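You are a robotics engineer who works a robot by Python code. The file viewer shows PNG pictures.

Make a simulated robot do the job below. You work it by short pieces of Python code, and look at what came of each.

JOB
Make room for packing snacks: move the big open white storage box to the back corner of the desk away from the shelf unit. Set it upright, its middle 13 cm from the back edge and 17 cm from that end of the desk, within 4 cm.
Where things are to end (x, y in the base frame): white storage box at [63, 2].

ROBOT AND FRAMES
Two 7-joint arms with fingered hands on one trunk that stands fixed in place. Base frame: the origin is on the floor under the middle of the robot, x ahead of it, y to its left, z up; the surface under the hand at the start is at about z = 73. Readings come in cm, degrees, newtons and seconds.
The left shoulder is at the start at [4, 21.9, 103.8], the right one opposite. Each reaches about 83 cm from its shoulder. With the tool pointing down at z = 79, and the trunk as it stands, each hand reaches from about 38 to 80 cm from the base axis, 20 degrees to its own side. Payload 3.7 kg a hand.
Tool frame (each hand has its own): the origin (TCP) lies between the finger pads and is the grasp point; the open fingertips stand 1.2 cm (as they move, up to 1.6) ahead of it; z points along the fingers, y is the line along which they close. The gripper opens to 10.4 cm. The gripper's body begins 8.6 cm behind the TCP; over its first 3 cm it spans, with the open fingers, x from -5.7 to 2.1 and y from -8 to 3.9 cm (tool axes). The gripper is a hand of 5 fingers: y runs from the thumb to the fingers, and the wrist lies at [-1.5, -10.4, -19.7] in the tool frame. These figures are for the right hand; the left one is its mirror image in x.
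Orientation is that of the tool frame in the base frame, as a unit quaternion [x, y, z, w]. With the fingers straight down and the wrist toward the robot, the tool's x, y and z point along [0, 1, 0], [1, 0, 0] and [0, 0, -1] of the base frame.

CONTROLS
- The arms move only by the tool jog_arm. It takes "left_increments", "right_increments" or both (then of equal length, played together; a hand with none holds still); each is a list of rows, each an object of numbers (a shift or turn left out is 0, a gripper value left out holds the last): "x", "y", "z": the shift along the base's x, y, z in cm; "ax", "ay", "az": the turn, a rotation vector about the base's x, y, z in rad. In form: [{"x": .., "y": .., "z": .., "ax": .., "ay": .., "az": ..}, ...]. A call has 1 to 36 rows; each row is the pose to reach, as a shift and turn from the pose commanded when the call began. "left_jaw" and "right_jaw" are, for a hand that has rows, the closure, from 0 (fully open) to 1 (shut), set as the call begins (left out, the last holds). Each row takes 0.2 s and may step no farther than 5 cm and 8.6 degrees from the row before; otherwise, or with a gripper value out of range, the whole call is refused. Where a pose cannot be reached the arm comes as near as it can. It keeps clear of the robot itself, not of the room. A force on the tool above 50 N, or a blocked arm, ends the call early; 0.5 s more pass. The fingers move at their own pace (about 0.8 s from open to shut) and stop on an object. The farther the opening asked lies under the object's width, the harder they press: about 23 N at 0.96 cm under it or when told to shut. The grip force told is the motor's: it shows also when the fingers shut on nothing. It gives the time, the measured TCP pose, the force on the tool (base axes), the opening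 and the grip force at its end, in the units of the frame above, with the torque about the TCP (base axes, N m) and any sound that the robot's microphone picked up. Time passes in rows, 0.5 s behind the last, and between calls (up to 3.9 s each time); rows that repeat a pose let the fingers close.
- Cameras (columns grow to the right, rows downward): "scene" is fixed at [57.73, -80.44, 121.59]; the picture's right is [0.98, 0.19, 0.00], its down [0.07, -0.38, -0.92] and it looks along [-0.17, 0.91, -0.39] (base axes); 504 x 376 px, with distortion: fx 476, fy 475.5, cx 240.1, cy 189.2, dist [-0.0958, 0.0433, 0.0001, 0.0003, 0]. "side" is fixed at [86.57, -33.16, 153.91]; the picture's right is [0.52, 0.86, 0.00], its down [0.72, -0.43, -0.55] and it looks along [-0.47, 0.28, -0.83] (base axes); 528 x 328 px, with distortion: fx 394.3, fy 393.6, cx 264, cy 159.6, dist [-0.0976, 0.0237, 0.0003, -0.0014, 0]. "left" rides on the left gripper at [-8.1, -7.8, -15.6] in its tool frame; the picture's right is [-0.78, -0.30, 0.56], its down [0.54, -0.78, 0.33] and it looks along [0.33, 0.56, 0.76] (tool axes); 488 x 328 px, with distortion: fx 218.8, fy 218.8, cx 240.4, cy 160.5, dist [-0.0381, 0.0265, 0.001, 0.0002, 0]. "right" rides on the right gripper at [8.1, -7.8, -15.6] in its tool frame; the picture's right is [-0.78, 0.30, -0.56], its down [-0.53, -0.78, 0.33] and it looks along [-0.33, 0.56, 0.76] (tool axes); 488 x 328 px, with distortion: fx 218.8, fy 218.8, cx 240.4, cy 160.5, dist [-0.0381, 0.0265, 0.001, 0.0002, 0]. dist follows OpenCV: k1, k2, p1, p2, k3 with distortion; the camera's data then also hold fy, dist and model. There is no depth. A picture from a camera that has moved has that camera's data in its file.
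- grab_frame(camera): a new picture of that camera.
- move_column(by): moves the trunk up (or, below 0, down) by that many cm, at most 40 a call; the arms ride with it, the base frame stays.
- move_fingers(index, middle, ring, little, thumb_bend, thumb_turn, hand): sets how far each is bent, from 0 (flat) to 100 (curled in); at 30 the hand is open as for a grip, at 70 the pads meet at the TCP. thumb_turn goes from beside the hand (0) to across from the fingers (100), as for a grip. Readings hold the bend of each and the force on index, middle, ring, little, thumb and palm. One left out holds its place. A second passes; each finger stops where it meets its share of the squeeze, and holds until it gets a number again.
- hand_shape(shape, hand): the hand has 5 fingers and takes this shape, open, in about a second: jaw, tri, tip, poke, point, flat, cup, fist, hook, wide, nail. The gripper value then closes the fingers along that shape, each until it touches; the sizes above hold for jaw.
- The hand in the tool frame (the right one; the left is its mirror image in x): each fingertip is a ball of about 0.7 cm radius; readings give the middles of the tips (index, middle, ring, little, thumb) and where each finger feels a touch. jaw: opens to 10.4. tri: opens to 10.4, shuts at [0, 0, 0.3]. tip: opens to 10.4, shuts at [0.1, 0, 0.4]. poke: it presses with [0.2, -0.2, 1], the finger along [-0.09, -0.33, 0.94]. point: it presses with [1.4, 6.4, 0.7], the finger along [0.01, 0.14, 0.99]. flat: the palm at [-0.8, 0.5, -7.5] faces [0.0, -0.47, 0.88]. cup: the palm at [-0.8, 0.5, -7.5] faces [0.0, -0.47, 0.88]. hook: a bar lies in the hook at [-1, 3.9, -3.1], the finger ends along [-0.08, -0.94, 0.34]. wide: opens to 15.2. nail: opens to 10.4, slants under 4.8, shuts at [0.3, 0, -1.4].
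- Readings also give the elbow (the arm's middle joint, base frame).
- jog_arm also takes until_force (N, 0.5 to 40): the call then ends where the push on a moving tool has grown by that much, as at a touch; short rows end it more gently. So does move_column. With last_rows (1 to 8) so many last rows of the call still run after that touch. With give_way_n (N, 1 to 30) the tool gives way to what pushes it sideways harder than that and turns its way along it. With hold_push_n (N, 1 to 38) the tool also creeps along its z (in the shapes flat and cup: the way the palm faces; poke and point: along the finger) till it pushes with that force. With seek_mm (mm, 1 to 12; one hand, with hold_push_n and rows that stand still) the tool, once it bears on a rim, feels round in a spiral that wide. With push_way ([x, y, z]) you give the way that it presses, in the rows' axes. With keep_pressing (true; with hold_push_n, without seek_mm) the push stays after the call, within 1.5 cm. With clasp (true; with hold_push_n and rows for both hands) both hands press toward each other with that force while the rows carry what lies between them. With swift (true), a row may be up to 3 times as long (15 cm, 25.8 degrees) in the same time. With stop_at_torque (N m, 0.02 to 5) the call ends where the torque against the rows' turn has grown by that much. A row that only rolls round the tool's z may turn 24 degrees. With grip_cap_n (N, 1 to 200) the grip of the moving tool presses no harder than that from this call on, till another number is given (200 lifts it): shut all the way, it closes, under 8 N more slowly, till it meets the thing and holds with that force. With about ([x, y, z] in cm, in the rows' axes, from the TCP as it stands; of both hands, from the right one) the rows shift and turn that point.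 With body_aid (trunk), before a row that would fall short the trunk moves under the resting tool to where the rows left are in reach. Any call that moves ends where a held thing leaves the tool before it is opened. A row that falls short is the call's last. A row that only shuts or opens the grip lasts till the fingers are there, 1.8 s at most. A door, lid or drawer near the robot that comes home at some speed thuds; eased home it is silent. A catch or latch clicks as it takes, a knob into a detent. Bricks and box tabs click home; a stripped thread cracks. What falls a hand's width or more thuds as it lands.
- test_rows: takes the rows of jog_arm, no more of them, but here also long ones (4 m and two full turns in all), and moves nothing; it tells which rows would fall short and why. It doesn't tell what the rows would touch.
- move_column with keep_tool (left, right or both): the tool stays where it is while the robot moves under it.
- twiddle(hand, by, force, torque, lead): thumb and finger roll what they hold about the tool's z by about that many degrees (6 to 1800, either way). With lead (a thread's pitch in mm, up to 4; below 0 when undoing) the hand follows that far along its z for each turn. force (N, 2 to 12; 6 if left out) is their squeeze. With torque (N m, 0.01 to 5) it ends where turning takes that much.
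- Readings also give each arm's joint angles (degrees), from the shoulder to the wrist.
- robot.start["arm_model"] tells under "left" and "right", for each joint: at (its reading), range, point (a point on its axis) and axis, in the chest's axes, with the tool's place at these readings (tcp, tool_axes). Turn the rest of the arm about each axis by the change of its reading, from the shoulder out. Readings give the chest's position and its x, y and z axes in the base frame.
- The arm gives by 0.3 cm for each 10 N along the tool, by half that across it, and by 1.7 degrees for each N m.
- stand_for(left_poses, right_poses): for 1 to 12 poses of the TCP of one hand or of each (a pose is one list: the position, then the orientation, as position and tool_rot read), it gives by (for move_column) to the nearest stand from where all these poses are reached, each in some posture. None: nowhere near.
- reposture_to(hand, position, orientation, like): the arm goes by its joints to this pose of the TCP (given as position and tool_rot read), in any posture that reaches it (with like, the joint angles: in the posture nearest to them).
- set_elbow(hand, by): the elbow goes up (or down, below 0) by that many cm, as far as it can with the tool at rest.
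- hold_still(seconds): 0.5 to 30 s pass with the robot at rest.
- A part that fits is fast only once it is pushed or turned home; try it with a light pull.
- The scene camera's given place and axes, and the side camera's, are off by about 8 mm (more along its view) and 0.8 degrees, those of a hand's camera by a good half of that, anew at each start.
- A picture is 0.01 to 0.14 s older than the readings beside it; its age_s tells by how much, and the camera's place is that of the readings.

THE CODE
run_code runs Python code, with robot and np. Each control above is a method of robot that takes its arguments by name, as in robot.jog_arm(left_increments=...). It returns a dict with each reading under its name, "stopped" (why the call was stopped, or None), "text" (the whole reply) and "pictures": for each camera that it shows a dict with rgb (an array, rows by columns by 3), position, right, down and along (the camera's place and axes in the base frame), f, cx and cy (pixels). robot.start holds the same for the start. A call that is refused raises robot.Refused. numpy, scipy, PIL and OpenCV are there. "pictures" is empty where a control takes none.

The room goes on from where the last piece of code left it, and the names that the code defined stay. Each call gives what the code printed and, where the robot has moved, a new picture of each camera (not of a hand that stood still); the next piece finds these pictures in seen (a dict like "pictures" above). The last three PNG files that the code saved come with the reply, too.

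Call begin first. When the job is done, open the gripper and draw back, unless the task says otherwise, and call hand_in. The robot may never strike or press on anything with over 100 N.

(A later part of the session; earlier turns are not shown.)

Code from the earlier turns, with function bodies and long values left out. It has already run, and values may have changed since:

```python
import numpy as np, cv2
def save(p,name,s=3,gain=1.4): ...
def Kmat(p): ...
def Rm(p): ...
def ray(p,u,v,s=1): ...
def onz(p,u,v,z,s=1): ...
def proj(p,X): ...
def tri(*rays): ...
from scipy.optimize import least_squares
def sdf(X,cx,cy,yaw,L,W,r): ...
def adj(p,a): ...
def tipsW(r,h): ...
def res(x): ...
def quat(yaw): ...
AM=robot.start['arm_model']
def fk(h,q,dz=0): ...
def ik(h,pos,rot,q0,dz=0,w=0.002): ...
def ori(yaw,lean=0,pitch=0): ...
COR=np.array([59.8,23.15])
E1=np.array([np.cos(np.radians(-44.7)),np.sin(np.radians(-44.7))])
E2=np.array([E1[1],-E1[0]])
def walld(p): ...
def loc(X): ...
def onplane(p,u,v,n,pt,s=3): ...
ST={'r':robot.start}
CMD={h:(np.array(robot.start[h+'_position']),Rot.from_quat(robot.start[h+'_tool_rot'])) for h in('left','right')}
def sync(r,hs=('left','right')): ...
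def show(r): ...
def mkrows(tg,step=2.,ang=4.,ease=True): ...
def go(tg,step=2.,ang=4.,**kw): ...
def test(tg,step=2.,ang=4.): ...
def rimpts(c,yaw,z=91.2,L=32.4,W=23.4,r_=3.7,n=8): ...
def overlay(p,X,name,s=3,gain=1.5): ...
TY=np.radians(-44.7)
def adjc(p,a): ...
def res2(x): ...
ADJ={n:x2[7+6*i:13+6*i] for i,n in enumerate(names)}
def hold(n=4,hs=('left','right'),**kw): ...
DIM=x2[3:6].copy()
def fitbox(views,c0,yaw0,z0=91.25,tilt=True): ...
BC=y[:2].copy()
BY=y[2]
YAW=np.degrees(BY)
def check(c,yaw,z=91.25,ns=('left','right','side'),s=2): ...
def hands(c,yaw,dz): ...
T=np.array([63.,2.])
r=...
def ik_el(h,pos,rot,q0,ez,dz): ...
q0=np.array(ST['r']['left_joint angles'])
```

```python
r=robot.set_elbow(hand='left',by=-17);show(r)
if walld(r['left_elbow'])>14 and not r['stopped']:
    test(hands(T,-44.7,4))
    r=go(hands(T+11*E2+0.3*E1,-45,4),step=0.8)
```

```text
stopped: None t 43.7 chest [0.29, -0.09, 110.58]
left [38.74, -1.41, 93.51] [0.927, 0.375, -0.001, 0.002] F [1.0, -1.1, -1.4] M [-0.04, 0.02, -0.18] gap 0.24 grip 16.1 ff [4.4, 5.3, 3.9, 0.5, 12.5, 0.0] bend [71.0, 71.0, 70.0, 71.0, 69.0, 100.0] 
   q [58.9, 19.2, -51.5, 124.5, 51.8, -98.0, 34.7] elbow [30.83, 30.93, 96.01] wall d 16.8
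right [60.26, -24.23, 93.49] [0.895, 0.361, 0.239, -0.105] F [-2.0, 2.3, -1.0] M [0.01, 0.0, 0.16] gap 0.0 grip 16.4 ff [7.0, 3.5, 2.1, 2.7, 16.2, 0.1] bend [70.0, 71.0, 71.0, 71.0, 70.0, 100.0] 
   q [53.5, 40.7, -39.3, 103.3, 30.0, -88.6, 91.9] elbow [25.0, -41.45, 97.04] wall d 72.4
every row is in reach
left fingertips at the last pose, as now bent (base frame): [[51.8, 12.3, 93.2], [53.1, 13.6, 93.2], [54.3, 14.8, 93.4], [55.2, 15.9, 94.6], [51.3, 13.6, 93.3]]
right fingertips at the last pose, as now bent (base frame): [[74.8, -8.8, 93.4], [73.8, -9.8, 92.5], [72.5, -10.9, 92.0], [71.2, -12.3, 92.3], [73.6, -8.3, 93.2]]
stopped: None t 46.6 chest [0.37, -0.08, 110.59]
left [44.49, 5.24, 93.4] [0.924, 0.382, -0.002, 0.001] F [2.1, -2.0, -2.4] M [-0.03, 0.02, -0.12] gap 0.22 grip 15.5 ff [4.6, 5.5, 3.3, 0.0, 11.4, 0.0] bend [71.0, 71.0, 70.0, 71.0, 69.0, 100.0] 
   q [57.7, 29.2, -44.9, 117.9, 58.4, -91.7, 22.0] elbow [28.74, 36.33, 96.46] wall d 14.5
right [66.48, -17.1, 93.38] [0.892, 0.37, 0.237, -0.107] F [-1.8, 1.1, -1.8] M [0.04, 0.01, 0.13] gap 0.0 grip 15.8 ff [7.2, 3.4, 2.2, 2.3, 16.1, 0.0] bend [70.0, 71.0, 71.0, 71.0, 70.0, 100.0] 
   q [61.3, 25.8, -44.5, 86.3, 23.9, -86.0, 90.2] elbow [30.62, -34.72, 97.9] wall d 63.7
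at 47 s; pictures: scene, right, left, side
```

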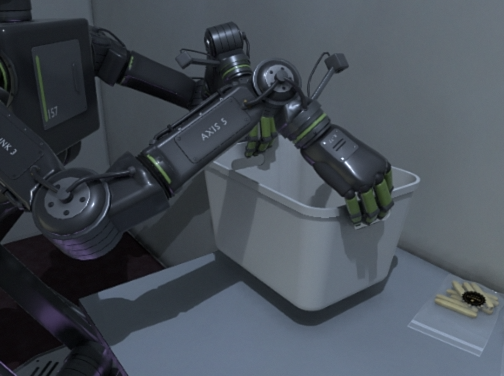

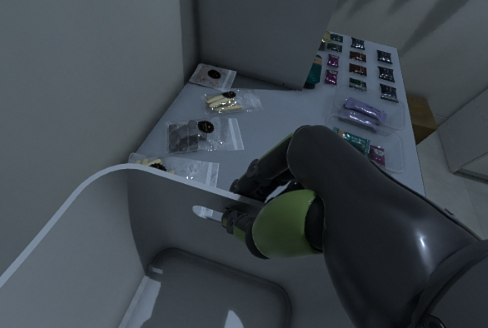

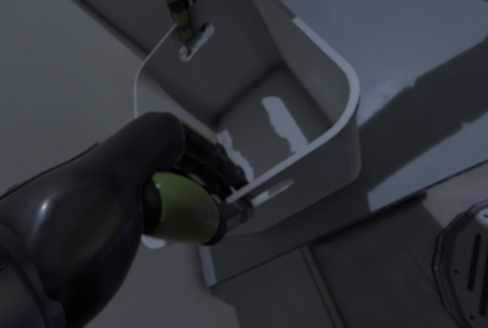

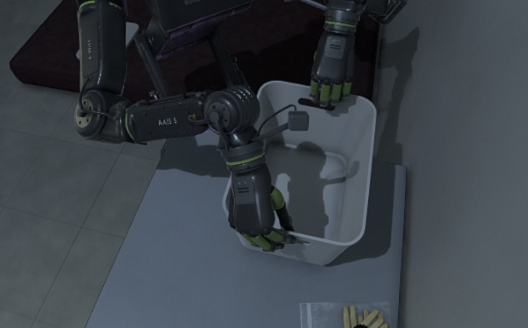

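```python
r=robot.set_elbow(hand='left',by=-3);show(r)
r=go(hands(T+4.5*E2+0.2*E1,-44.7,4),step=0.6,until_force=7)
if not r['stopped'] and walld(r['left_elbow'])>12:
    r=go(hands(T+0.4*E2+0.2*E1,-44.7,3),step=0.4,until_force=7)
check(T+0.4*E2,np.radians(-44.7),94.25,ns=('side','scene'))
```

```text
stopped: None t 47.5 chest [0.35, -0.1, 110.59]
left [44.54, 5.36, 93.38] [0.924, 0.383, -0.003, 0.002] F [1.5, -2.2, -1.4] M [-0.02, -0.02, -0.13] gap 0.12 grip 15.8 ff [4.2, 5.5, 3.3, 0.1, 11.0, 0.0] bend [71.0, 70.0, 70.0, 71.0, 70.0, 100.0] 
   q [51.5, 23.0, -36.5, 117.9, 53.3, -98.9, 16.9] elbow [28.24, 32.88, 93.5] wall d 17.3
right [66.46, -17.09, 93.33] [0.892, 0.37, 0.237, -0.107] F [-1.8, 1.9, -1.9] M [-0.01, -0.07, 0.14] gap 0.0 grip 15.7 ff [6.9, 3.4, 2.4, 2.1, 16.3, 0.0] bend [70.0, 71.0, 71.0, 71.0, 70.0, 100.0] 
   q [61.3, 25.8, -44.5, 86.3, 23.8, -86.0, 90.2] elbow [30.4, -34.36, 97.59] wall d 63.6
stopped: None t 50.9 chest [0.39, -0.04, 110.59]
left [48.96, 10.1, 93.51] [0.922, 0.387, 0.0, 0.004] F [2.5, -2.1, -2.2] M [-0.04, 0.0, -0.16] gap 0.0 grip 15.7 ff [4.3, 6.9, 3.3, 0.1, 12.0, 0.0] bend [71.0, 70.0, 70.0, 71.0, 70.0, 100.0] 
   q [52.3, 27.7, -32.5, 109.8, 57.3, -94.9, 7.4] elbow [27.53, 35.76, 94.75] wall d 15.7
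right [71.11, -12.14, 93.52] [0.891, 0.373, 0.237, -0.108] F [-2.3, 2.6, -1.8] M [0.01, -0.07, 0.17] gap 0.0 grip 15.4 ff [7.0, 3.1, 1.4, 3.2, 16.8, 0.1] bend [70.0, 71.0, 71.0, 71.0, 70.0, 100.0] 
   q [67.1, 15.0, -46.6, 69.7, 20.6, -80.7, 88.8] elbow [33.15, -28.52, 99.6] wall d 57.5
stopped: None t 53.6 chest [0.37, 0.08, 110.42]
left [51.82, 12.86, 92.45] [0.922, 0.387, -0.001, 0.001] F [1.5, -0.6, -2.0] M [-0.03, 0.01, -0.14] gap 0.06 grip 15.8 ff [4.6, 7.1, 3.0, 0.0, 13.2, 0.0] bend [71.0, 71.0, 70.0, 71.0, 70.0, 100.0] 
   q [52.2, 29.7, -31.1, 103.2, 58.8, -91.6, 0.4] elbow [26.96, 36.71, 94.8] wall d 15.5
right [73.98, -9.37, 92.5] [0.891, 0.373, 0.236, -0.106] F [-1.1, -0.1, -1.3] M [0.0, -0.06, 0.19] gap 0.0 grip 15.2 ff [7.3, 2.8, 1.9, 3.7, 16.8, 0.0] bend [70.0, 71.0, 71.0, 71.0, 70.0, 100.0] 
   q [70.4, 7.7, -47.7, 56.1, 18.6, -74.5, 88.1] elbow [34.27, -24.88, 101.45] wall d 54.1
at 54 s; pictures: scene, right, left, side, o_side.png, o_scene.png
```

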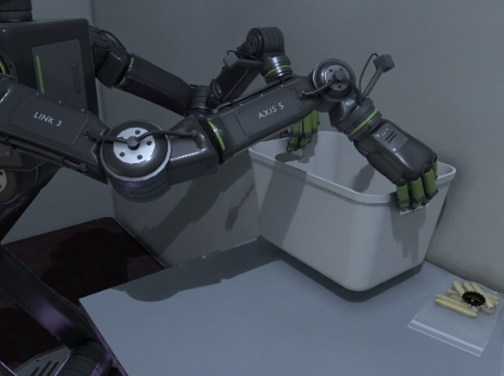

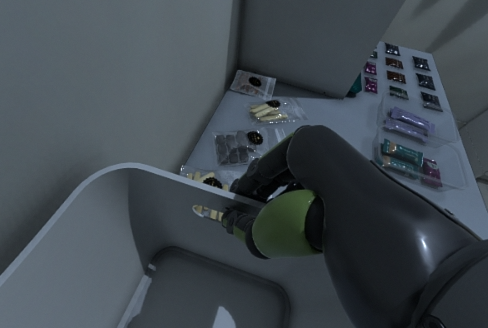

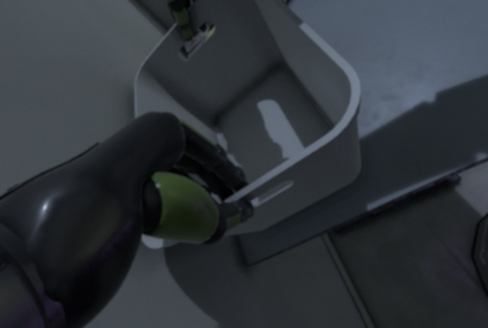

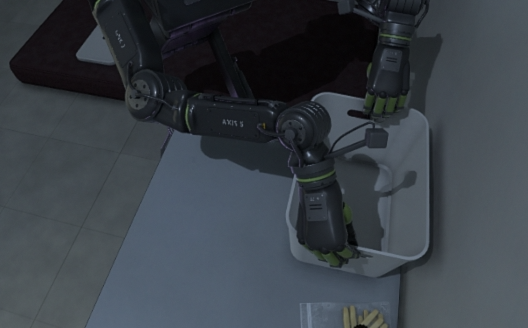

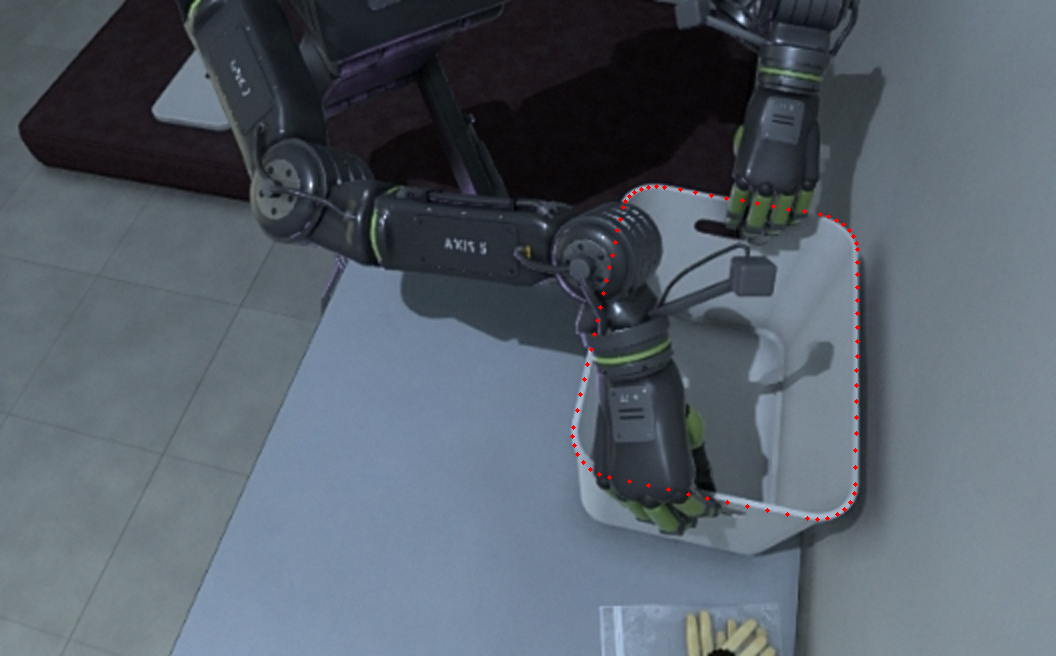

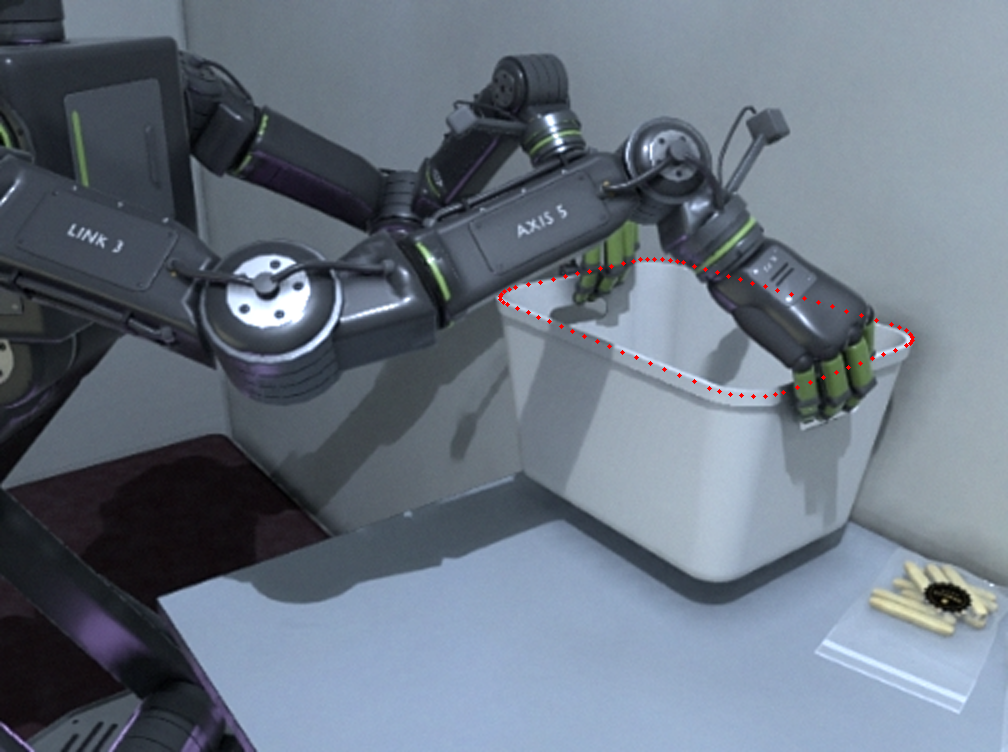

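```python
r=go(hands(T+0.4*E2+0.2*E1,-44.7,0.8),step=0.4,until_force=5)
r=go(hands(T+0.4*E2+0.2*E1,-44.7,-0.2),step=0.15,until_force=4)
r=robot.hold_still(seconds=0.8);show(r)
```

```text
stopped: None t 55.2 chest [0.28, 0.01, 110.46]
left [51.76, 12.96, 90.17] [0.922, 0.387, -0.001, 0.001] F [1.7, -1.3, -1.6] M [-0.04, 0.04, -0.13] gap 0.06 grip 15.7 ff [4.7, 7.1, 3.2, 0.1, 12.9, 0.1] bend [71.0, 71.0, 70.0, 71.0, 70.0, 100.0] 
   q [49.5, 30.1, -31.6, 103.4, 57.6, -89.1, -0.6] elbow [26.39, 36.59, 93.52] wall d 15.9
right [73.87, -9.32, 90.2] [0.891, 0.373, 0.236, -0.106] F [-1.8, 0.6, -1.8] M [0.0, -0.05, 0.16] gap 0.0 grip 16.2 ff [7.2, 2.6, 2.5, 3.4, 17.0, 0.1] bend [70.0, 71.0, 71.0, 71.0, 70.0, 100.0] 
   q [68.9, 8.2, -49.4, 55.9, 18.6, -72.4, 89.6] elbow [33.97, -24.85, 100.33] wall d 54.3
stopped: stopped in row 7 (left hand): the force on the tool changed by as much as was asked; the commanded pose now lies on the row's line, as far along as the tool got t 57.3 chest [0.24, -0.01, 110.46]
left [51.92, 12.87, 89.47] [0.922, 0.387, -0.001, 0.001] F [1.9, -1.3, 0.8] M [-0.02, -0.06, -0.13] gap 0.06 grip 16.3 ff [4.9, 7.1, 2.8, 0.1, 13.1, 0.0] bend [71.0, 71.0, 70.0, 71.0, 70.0, 100.0] 
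   q [48.6, 30.1, -31.9, 103.2, 57.0, -88.2, -0.9] elbow [26.07, 36.89, 93.61] wall d 16.0
right [73.9, -9.2, 89.36] [0.89, 0.373, 0.237, -0.108] F [-1.8, 0.6, -0.1] M [0.06, -0.1, 0.19] gap 0.0 grip 15.8 ff [6.6, 2.2, 3.5, 3.8, 16.3, 0.0] bend [70.0, 70.0, 71.0, 71.0, 70.0, 100.0] 
   q [68.1, 8.1, -49.4, 55.3, 18.1, -71.1, 89.9] elbow [34.02, -24.92, 100.05] wall d 54.3
stopped: None t 58.1 chest [0.24, -0.01, 110.46]
left [51.92, 12.87, 89.47] [0.922, 0.387, -0.001, 0.001] F [0.7, -1.1, 0.9] M [0.02, -0.04, -0.16] gap 0.06 grip 15.9 ff [4.9, 7.0, 2.9, 0.0, 13.2, 0.0] bend [71.0, 71.0, 70.0, 71.0, 70.0, 100.0] 
   q [48.6, 30.1, -31.9, 103.2, 57.0, -88.2, -0.9] elbow [26.07, 36.89, 93.61] wall d 16.0
right [73.9, -9.2, 89.37] [0.89, 0.373, 0.237, -0.108] F [-0.8, 0.2, -2.7] M [0.1, -0.12, 0.2] gap 0.0 grip 16.1 ff [6.8, 2.3, 3.5, 3.8, 16.2, 0.1] bend [70.0, 70.0, 71.0, 71.0, 70.0, 100.0] 
   q [68.1, 8.1, -49.5, 55.4, 18.1, -71.1, 89.9] elbow [34.02, -24.92, 100.05] wall d 54.3
at 58 s; pictures: scene, right, left, side
```

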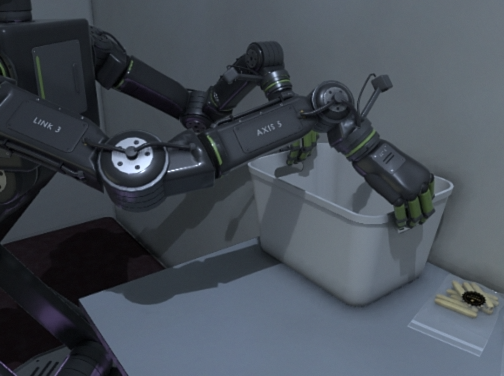

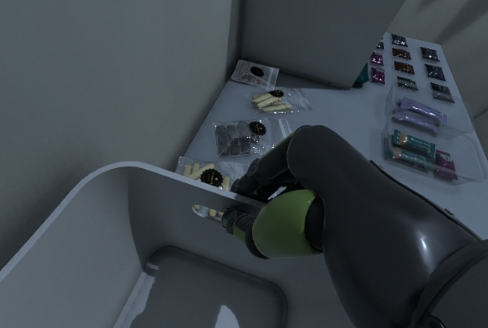

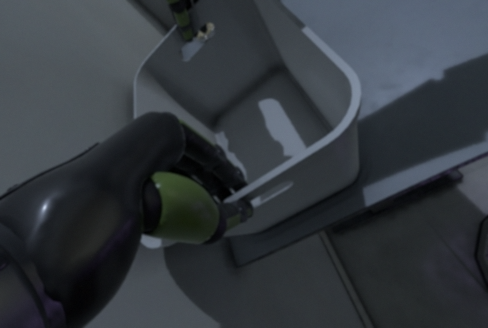

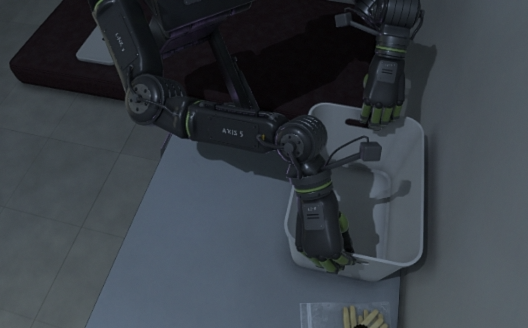

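```python
r=go({'right':(CMD['right'][0]+[0,0,-0.12],CMD['right'][1])},step=0.06)
r=hold(4,left_jaw=0.8,right_jaw=0.8)
r=hold(4,left_jaw=0.35,right_jaw=0.35)
if max(r['left_finger forces']+r['right_finger forces'])<0.6:
    tg={h:(CMD[h][0]+[0,0,7.5]+np.r_[1.0*E2,0],CMD[h][1]) for h in CMD}
    test(tg)
    r=go(tg,step=0.8,until_force=4)
```

```text
stopped: None t 59.0 chest [0.23, 0.0, 110.46]
left [51.91, 12.89, 89.47] [0.922, 0.387, -0.001, 0.001] F [0.8, -0.2, 0.4] M [0.02, -0.02, -0.12] gap 0.06 grip 16.0 ff [4.7, 6.9, 2.6, 0.1, 13.4, 0.0] bend [71.0, 71.0, 70.0, 71.0, 70.0, 100.0] 
   q [48.6, 30.1, -31.9, 103.2, 57.0, -88.2, -0.9] elbow [26.07, 36.89, 93.61] wall d 16.0
right [73.93, -9.18, 89.44] [0.89, 0.373, 0.239, -0.107] F [-0.1, 0.0, 1.5] M [0.06, -0.09, 0.19] gap 0.0 grip 16.3 ff [7.2, 2.6, 3.1, 4.0, 16.2, 0.0] bend [70.0, 70.0, 71.0, 71.0, 70.0, 100.0] 
   q [67.8, 8.3, -49.4, 55.9, 17.9, -71.2, 90.1] elbow [33.48, -25.02, 99.94] wall d 54.8
stopped: None t 61.4 chest [0.23, -0.01, 110.46]
left [51.76, 12.76, 89.53] [0.922, 0.387, -0.001, 0.001] F [0.4, -0.3, 0.3] M [0.02, 0.01, 0.03] gap 2.09 grip 0.1 ff [0.0, 0.0, 0.0, 0.0, 0.0, 0.0] bend [62.0, 62.0, 62.0, 62.0, 62.0, 100.0] 
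   q [48.7, 29.9, -32.1, 103.1, 56.9, -88.1, -0.9] elbow [26.37, 36.79, 93.45] wall d 15.8
right [73.79, -9.39, 89.25] [0.892, 0.369, 0.236, -0.107] F [0.4, -0.2, -0.6] M [-0.01, -0.01, 0.01] gap 2.02 grip 0.0 ff [0.0, 0.0, 0.0, 0.0, 0.0, 0.1] bend [62.0, 62.0, 62.0, 62.0, 62.0, 100.0] 
   q [67.8, 8.3, -49.5, 55.6, 17.9, -71.5, 90.2] elbow [33.48, -25.02, 99.94] wall d 54.8
stopped: None t 63.0 chest [0.23, 0.0, 110.46]
left [51.75, 12.78, 89.52] [0.922, 0.387, -0.001, 0.0] F [0.8, 0.7, 0.0] M [-0.01, 0.01, 0.03] gap 6.71 grip 0.0 ff [0.0, 0.0, 0.0, 0.0, 0.1, 0.0] bend [44.0, 44.0, 44.0, 45.0, 45.0, 100.0] 
   q [48.7, 30.0, -32.1, 103.1, 56.9, -88.1, -0.9] elbow [26.37, 36.79, 93.45] wall d 15.8
right [73.79, -9.36, 89.26] [0.892, 0.372, 0.235, -0.107] F [0.4, -0.6, -0.1] M [0.01, -0.01, 0.01] gap 6.73 grip 0.1 ff [0.0, 0.1, 0.1, 0.0, 0.0, 0.1] bend [44.0, 44.0, 44.0, 44.0, 44.0, 99.0] 
   q [67.9, 8.2, -49.5, 55.6, 17.9, -71.4, 90.2] elbow [33.48, -25.02, 99.94] wall d 54.8
every row is in reach
left fingertips at the last pose, as now bent (base frame): [[53.5, 8.8, 96.6], [54.6, 10.1, 96.6], [55.9, 11.2, 96.9], [57.0, 12.1, 98.2], [48.0, 15.0, 96.7]]
right fingertips at the last pose, as now bent (base frame): [[76.6, -12.4, 96.7], [75.5, -13.5, 95.8], [74.5, -14.8, 95.3], [73.2, -16.3, 95.7], [70.3, -7.1, 96.6]]
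stopped: None t 66.6 chest [0.23, -0.01, 110.46]
left [51.02, 11.97, 96.95] [0.922, 0.387, -0.001, 0.0] F [-0.1, -0.3, -0.1] M [-0.03, 0.01, -0.02] gap 6.71 grip 0.1 ff [0.0, 0.0, 0.1, 0.1, 0.1, 0.0] bend [44.0, 44.0, 44.0, 45.0, 45.0, 100.0] 
   q [58.4, 27.9, -30.7, 103.9, 61.2, -97.3, 4.3] elbow [29.33, 35.8, 96.91] wall d 14.4
right [73.12, -10.11, 96.75] [0.892, 0.372, 0.235, -0.107] F [0.5, 0.3, 0.0] M [-0.02, -0.02, -0.02] gap 6.73 grip 0.1 ff [0.1, 0.0, 0.0, 0.1, 0.1, 0.1] bend [44.0, 44.0, 44.0, 44.0, 44.0, 99.0] 
   q [73.4, 9.2, -46.1, 59.5, 20.6, -80.0, 86.6] elbow [34.54, -25.47, 102.96] wall d 54.3
at 67 s; pictures: scene, right, left, side
```

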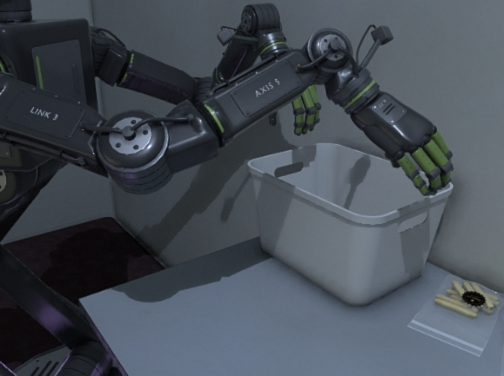

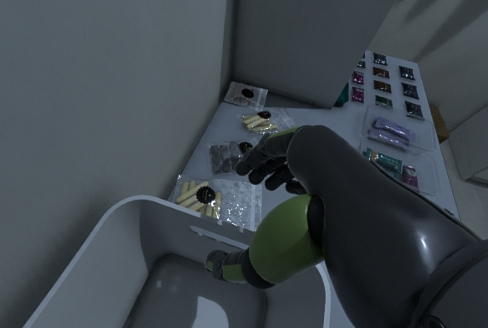

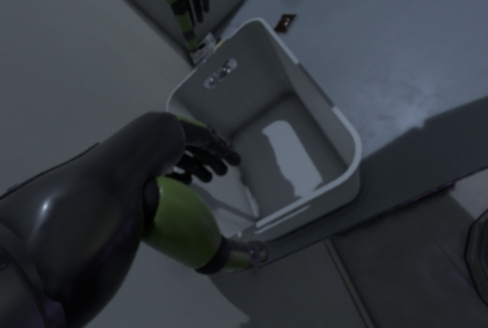

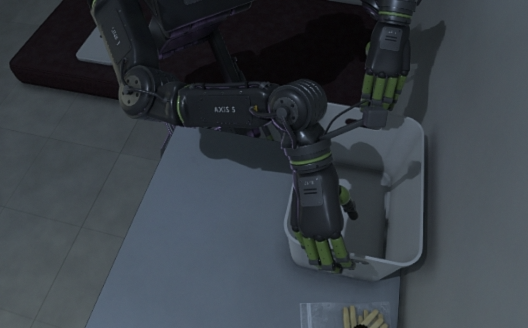

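```python
tg={'left':(CMD['left'][0]+np.r_[10*E2,2.5],CMD['left'][1]),'right':(CMD['right'][0]+np.r_[13*E2,3],CMD['right'][1])}
test(tg);r=go(tg,step=1.2,left_jaw=0,right_jaw=0)
if walld(r['left_elbow'])>12.5:
    tg={'left':(np.array([36,-5,102.]),ori(-40)),'right':(np.array([50,-37,103.]),ori(-40,25))}
    test(tg);r=go(tg,step=1.5)
r=robot.hold_still(seconds=1.5)
F={n:robot.grab_frame(camera=n)['pictures'][n] for n in ('scene','side','left')}
X=rimpts(T,np.radians(-44.7),91.25,*DIM)
for n in F: overlay(adjc(F[n],ADJ[n]),X,'f_'+n+'.png',3)
```

```text
every row is in reach
left fingertips at the last pose, as now bent (base frame): [[46.5, 1.7, 99.1], [47.6, 2.9, 99.1], [48.9, 4.1, 99.4], [49.9, 5.0, 100.7], [41.0, 7.9, 99.2]]
right fingertips at the last pose, as now bent (base frame): [[67.4, -21.7, 99.7], [66.4, -22.7, 98.8], [65.4, -24.0, 98.3], [64.1, -25.5, 98.7], [61.2, -16.3, 99.6]]
stopped: None t 69.8 chest [0.23, -0.05, 110.38]
left [44.04, 4.79, 99.48] [0.922, 0.387, -0.001, 0.0] F [0.8, 0.6, 0.2] M [0.03, 0.01, 0.03] gap 9.67 grip 0.0 ff [0.0, 0.1, 0.0, 0.1, 0.0, 0.0] bend [31.0, 30.0, 30.0, 33.0, 35.0, 97.0] 
   q [65.4, 24.9, -40.9, 116.5, 63.1, -100.3, 25.0] elbow [31.17, 34.07, 99.43] wall d 14.4
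right [64.11, -19.44, 99.92] [0.892, 0.371, 0.236, -0.106] F [0.2, 0.5, 0.1] M [-0.03, 0.0, 0.0] gap 9.76 grip 0.2 ff [0.0, 0.0, 0.1, 0.0, 0.0, 0.1] bend [31.0, 30.0, 30.0, 32.0, 34.0, 97.0] 
   q [65.3, 29.0, -39.7, 92.5, 28.6, -94.9, 87.1] elbow [30.35, -36.54, 99.99] wall d 65.1
every row is in reach
left fingertips at the last pose, as now bent (base frame): [[39.8, -9.2, 101.8], [41.0, -8.0, 101.7], [42.2, -6.8, 102.0], [42.7, -5.3, 103.9], [31.2, -1.2, 101.9]]
right fingertips at the last pose, as now bent (base frame): [[54.8, -40.4, 103.0], [54.0, -41.7, 102.2], [53.0, -43.0, 101.9], [51.3, -44.3, 102.9], [45.6, -33.4, 102.8]]
stopped: None t 74.1 chest [0.04, -0.21, 110.36]
left [35.71, -4.87, 102.16] [0.907, 0.422, 0.001, 0.0] F [0.1, -0.2, 0.6] M [0.0, 0.0, 0.03] gap 9.67 grip 0.1 ff [0.1, 0.0, 0.0, 0.0, 0.0, 0.0] bend [31.0, 30.0, 30.0, 30.0, 35.0, 97.0] 
   q [85.7, 15.5, -61.2, 122.6, 67.2, -98.3, 58.1] elbow [34.78, 28.78, 109.04] wall d 15.6
right [50.12, -37.29, 102.97] [0.887, 0.409, 0.196, -0.09] F [0.2, 0.1, -1.1] M [-0.03, 0.03, 0.03] gap 9.76 grip 0.0 ff [0.0, 0.1, 0.0, 0.0, 0.0, 0.1] bend [31.0, 30.0, 30.0, 30.0, 34.0, 97.0] 
   q [49.6, 64.7, -18.1, 113.9, 55.9, -94.5, 74.5] elbow [16.28, -50.37, 102.92] wall d 84.9
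at 76 s; pictures: scene, right, left, side, f_scene.png, f_side.png, f_left.png
```

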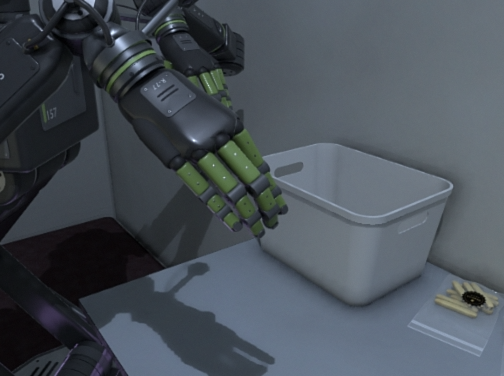

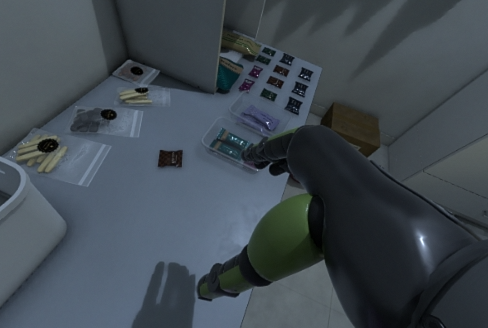

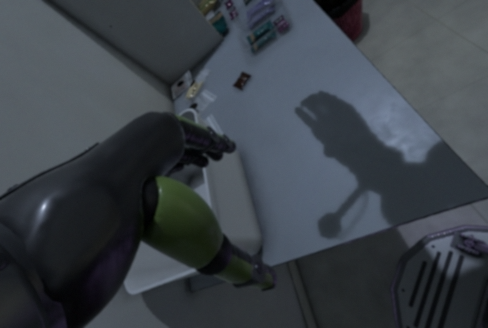

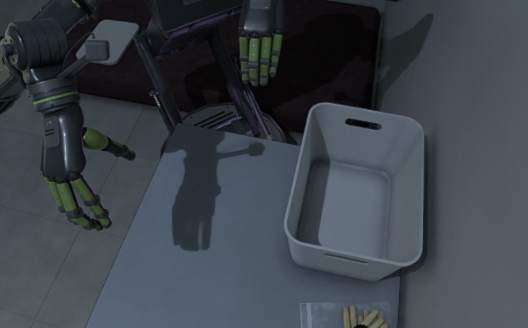

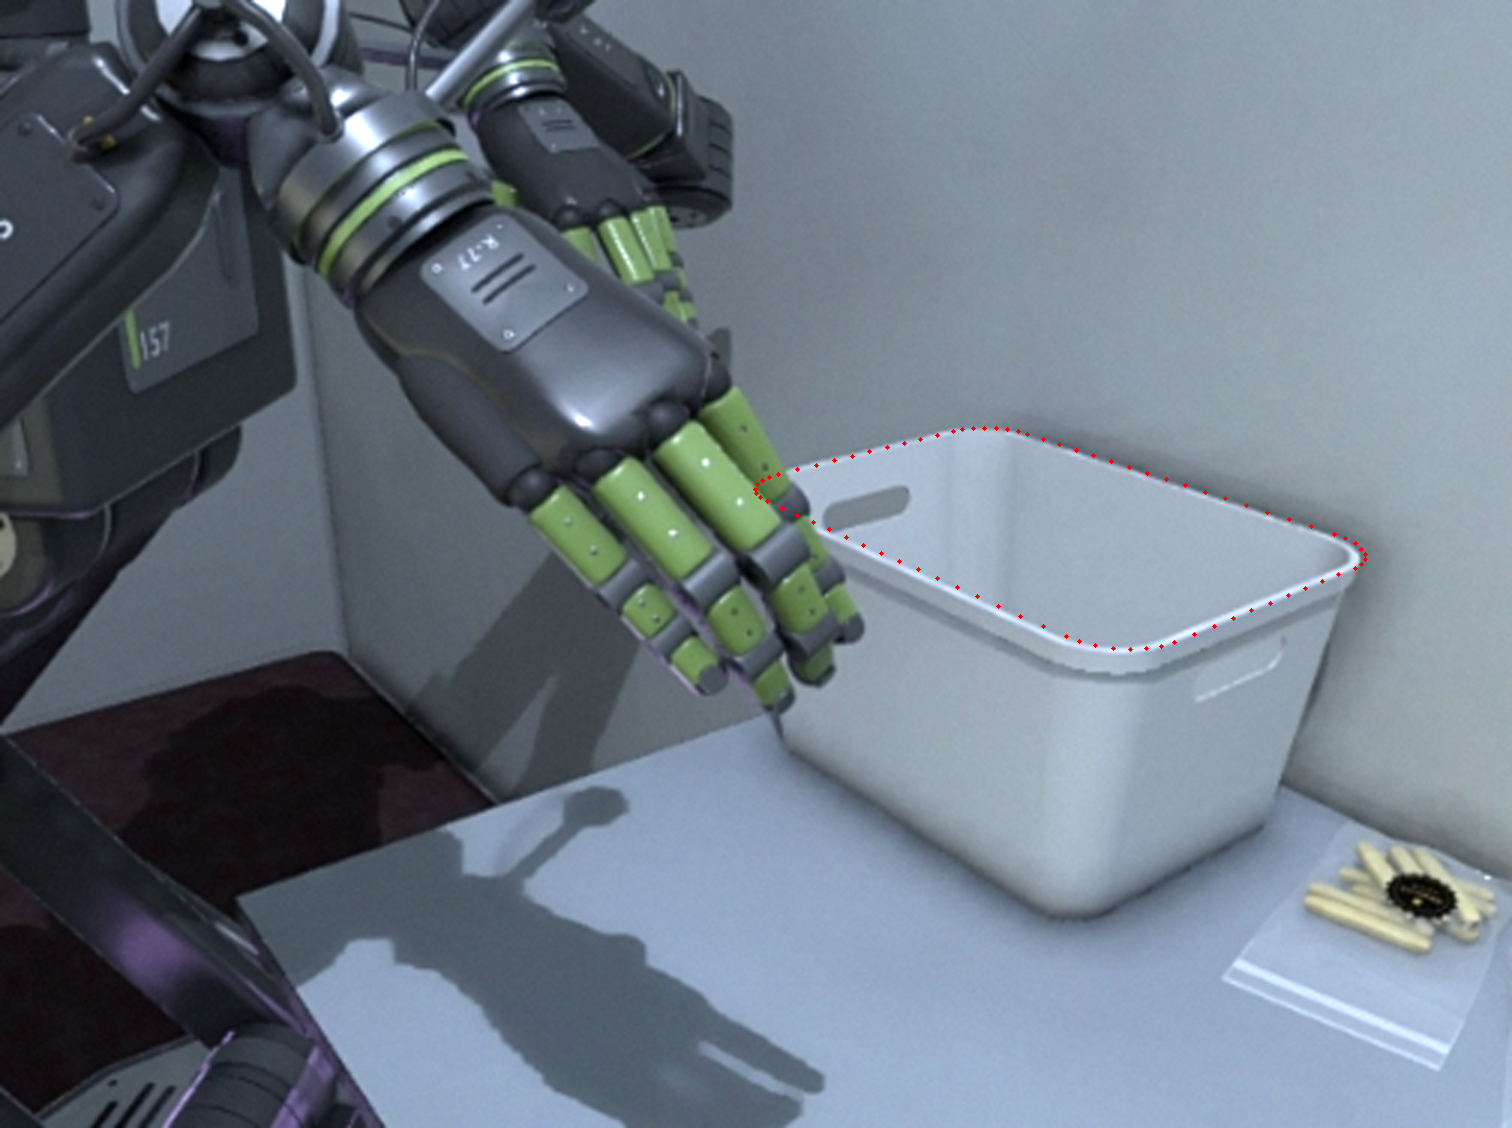

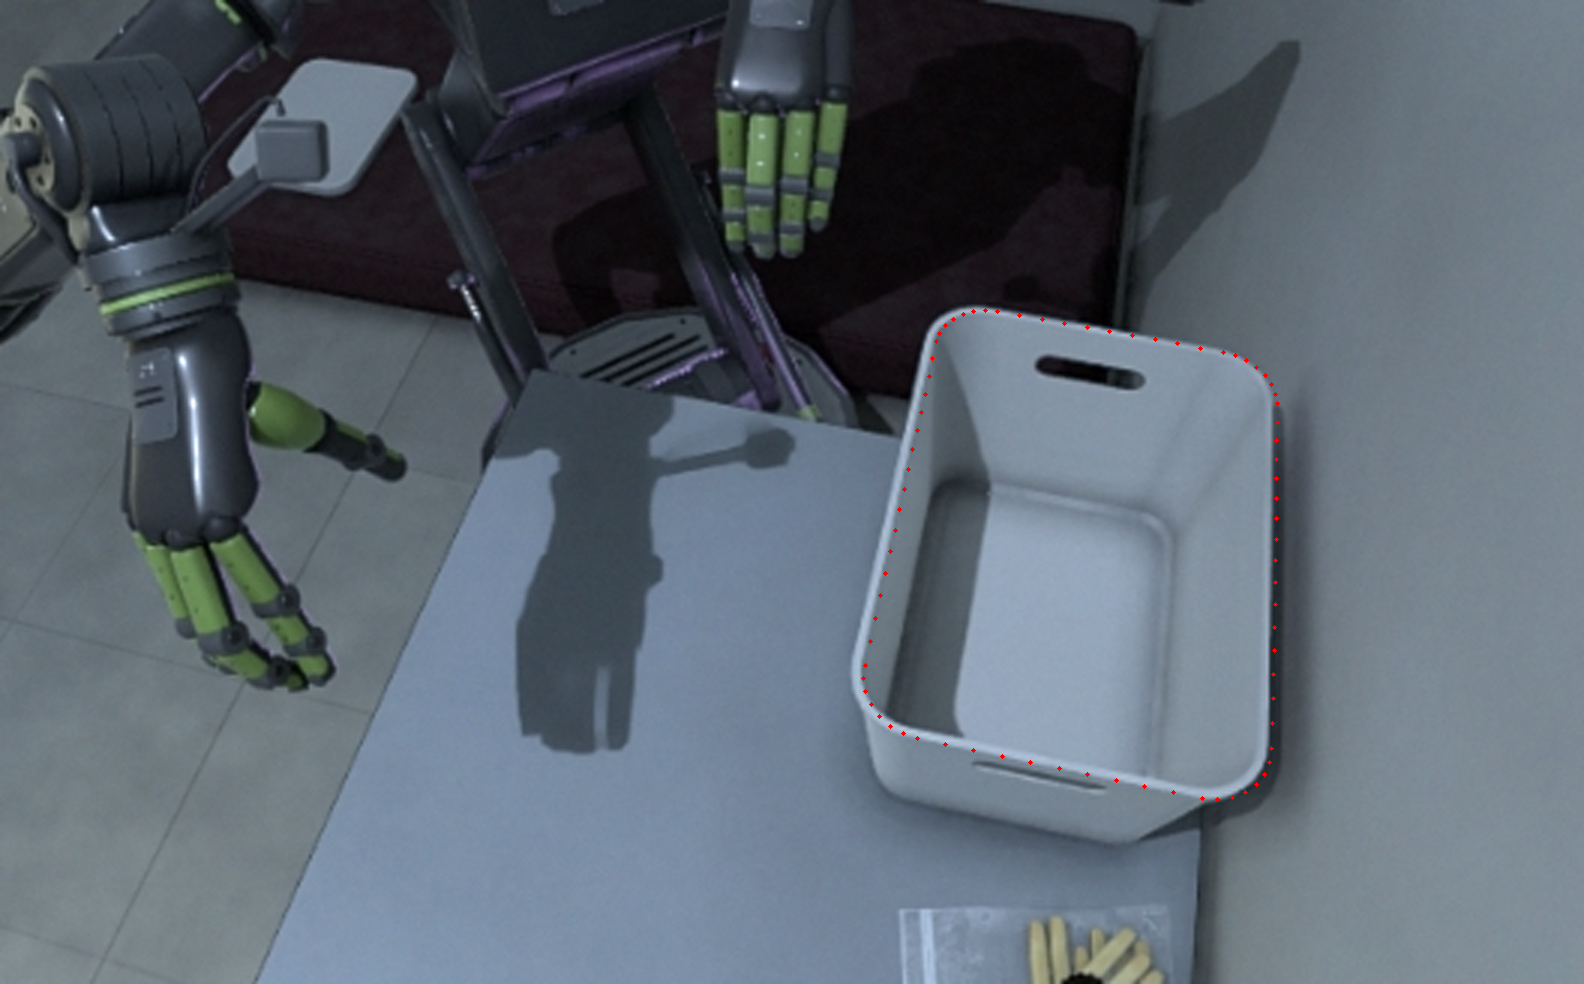

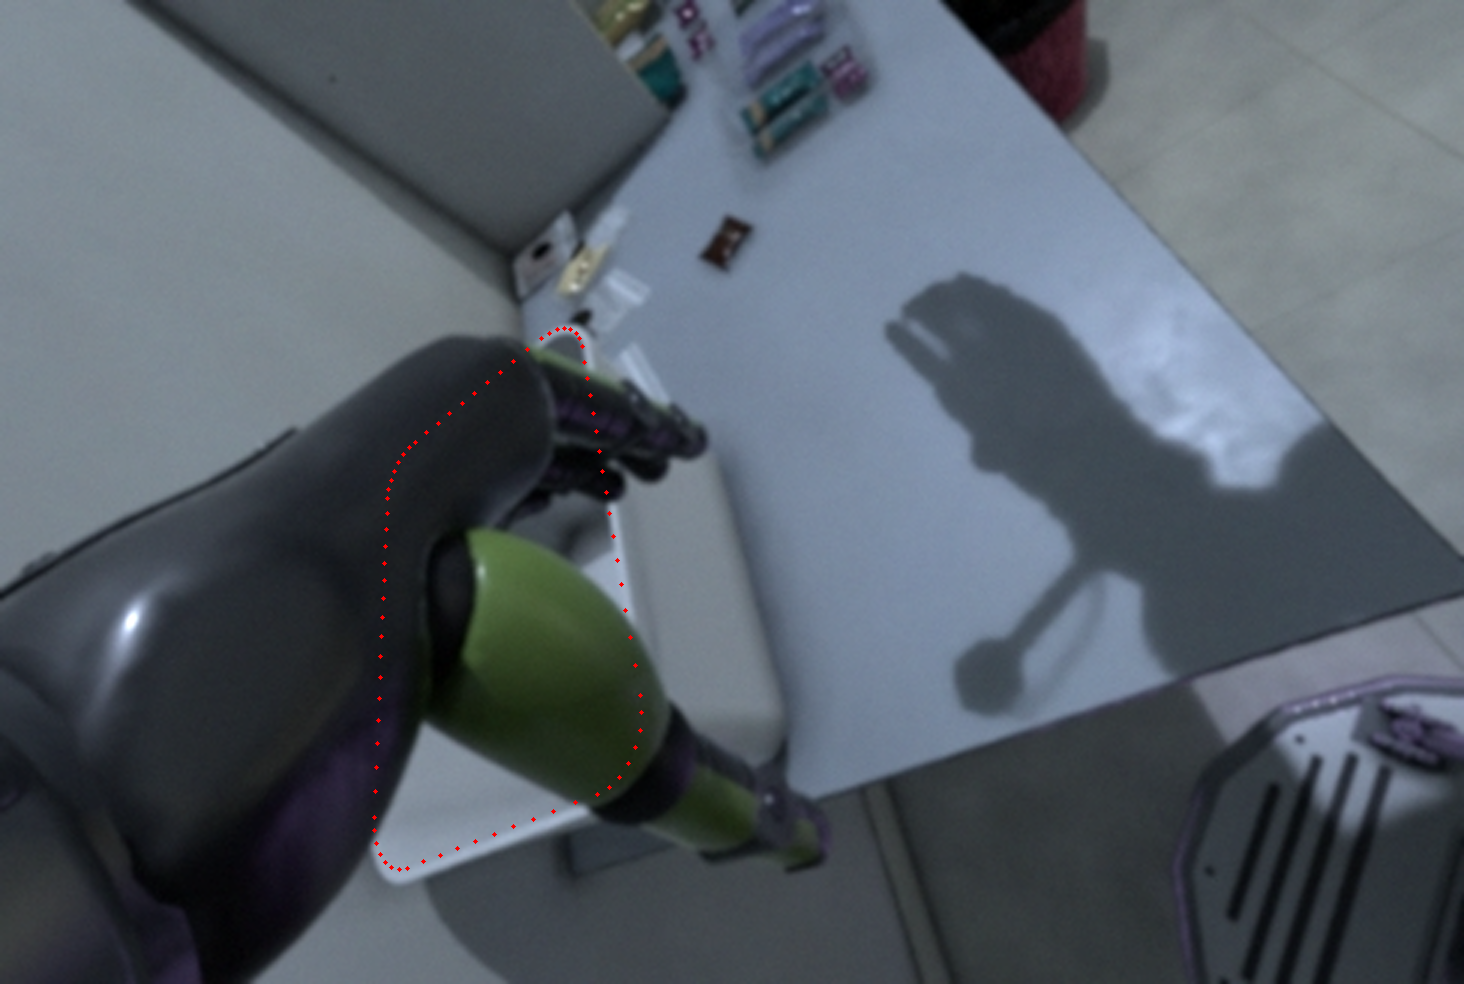

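```python
y=fitbox([('side',F['side'],[(935,330),(975,311),(1100,328),(1230,354),(1272,400),(1272,550),(1268,740),(1240,787),(1200,794),(1050,762),(900,728),(858,675),(885,545),(912,420)]),('scene',F['scene'],[(820,466),(990,431),(1150,476),(1300,526),(1358,555),(1250,610),(1130,654),(950,586)])],T,TY)
print('from back edge',(y[:2]-COR)@E2,'from end',(y[:2]-COR)@E1,'error',np.linalg.norm(y[:2]-T))
print('choc now',onz(seen['right'],170,158,73.5),'(was 74.65,-34.54)')
```

```text
centre [62.6   1.92] rim z 91.12 yaw -44.6 tilt [ 0.26 -0.24] rms cm 0.14
from back edge 13.1208309023124 from end 16.927282750586432 error 0.4057656239253235
choc now [ 75.2  -34.65  73.5 ] (was 74.65,-34.54)
at 76 s; pictures: none, as the robot has not moved
```

Request:
hand_in()

```text
Handed in.
```

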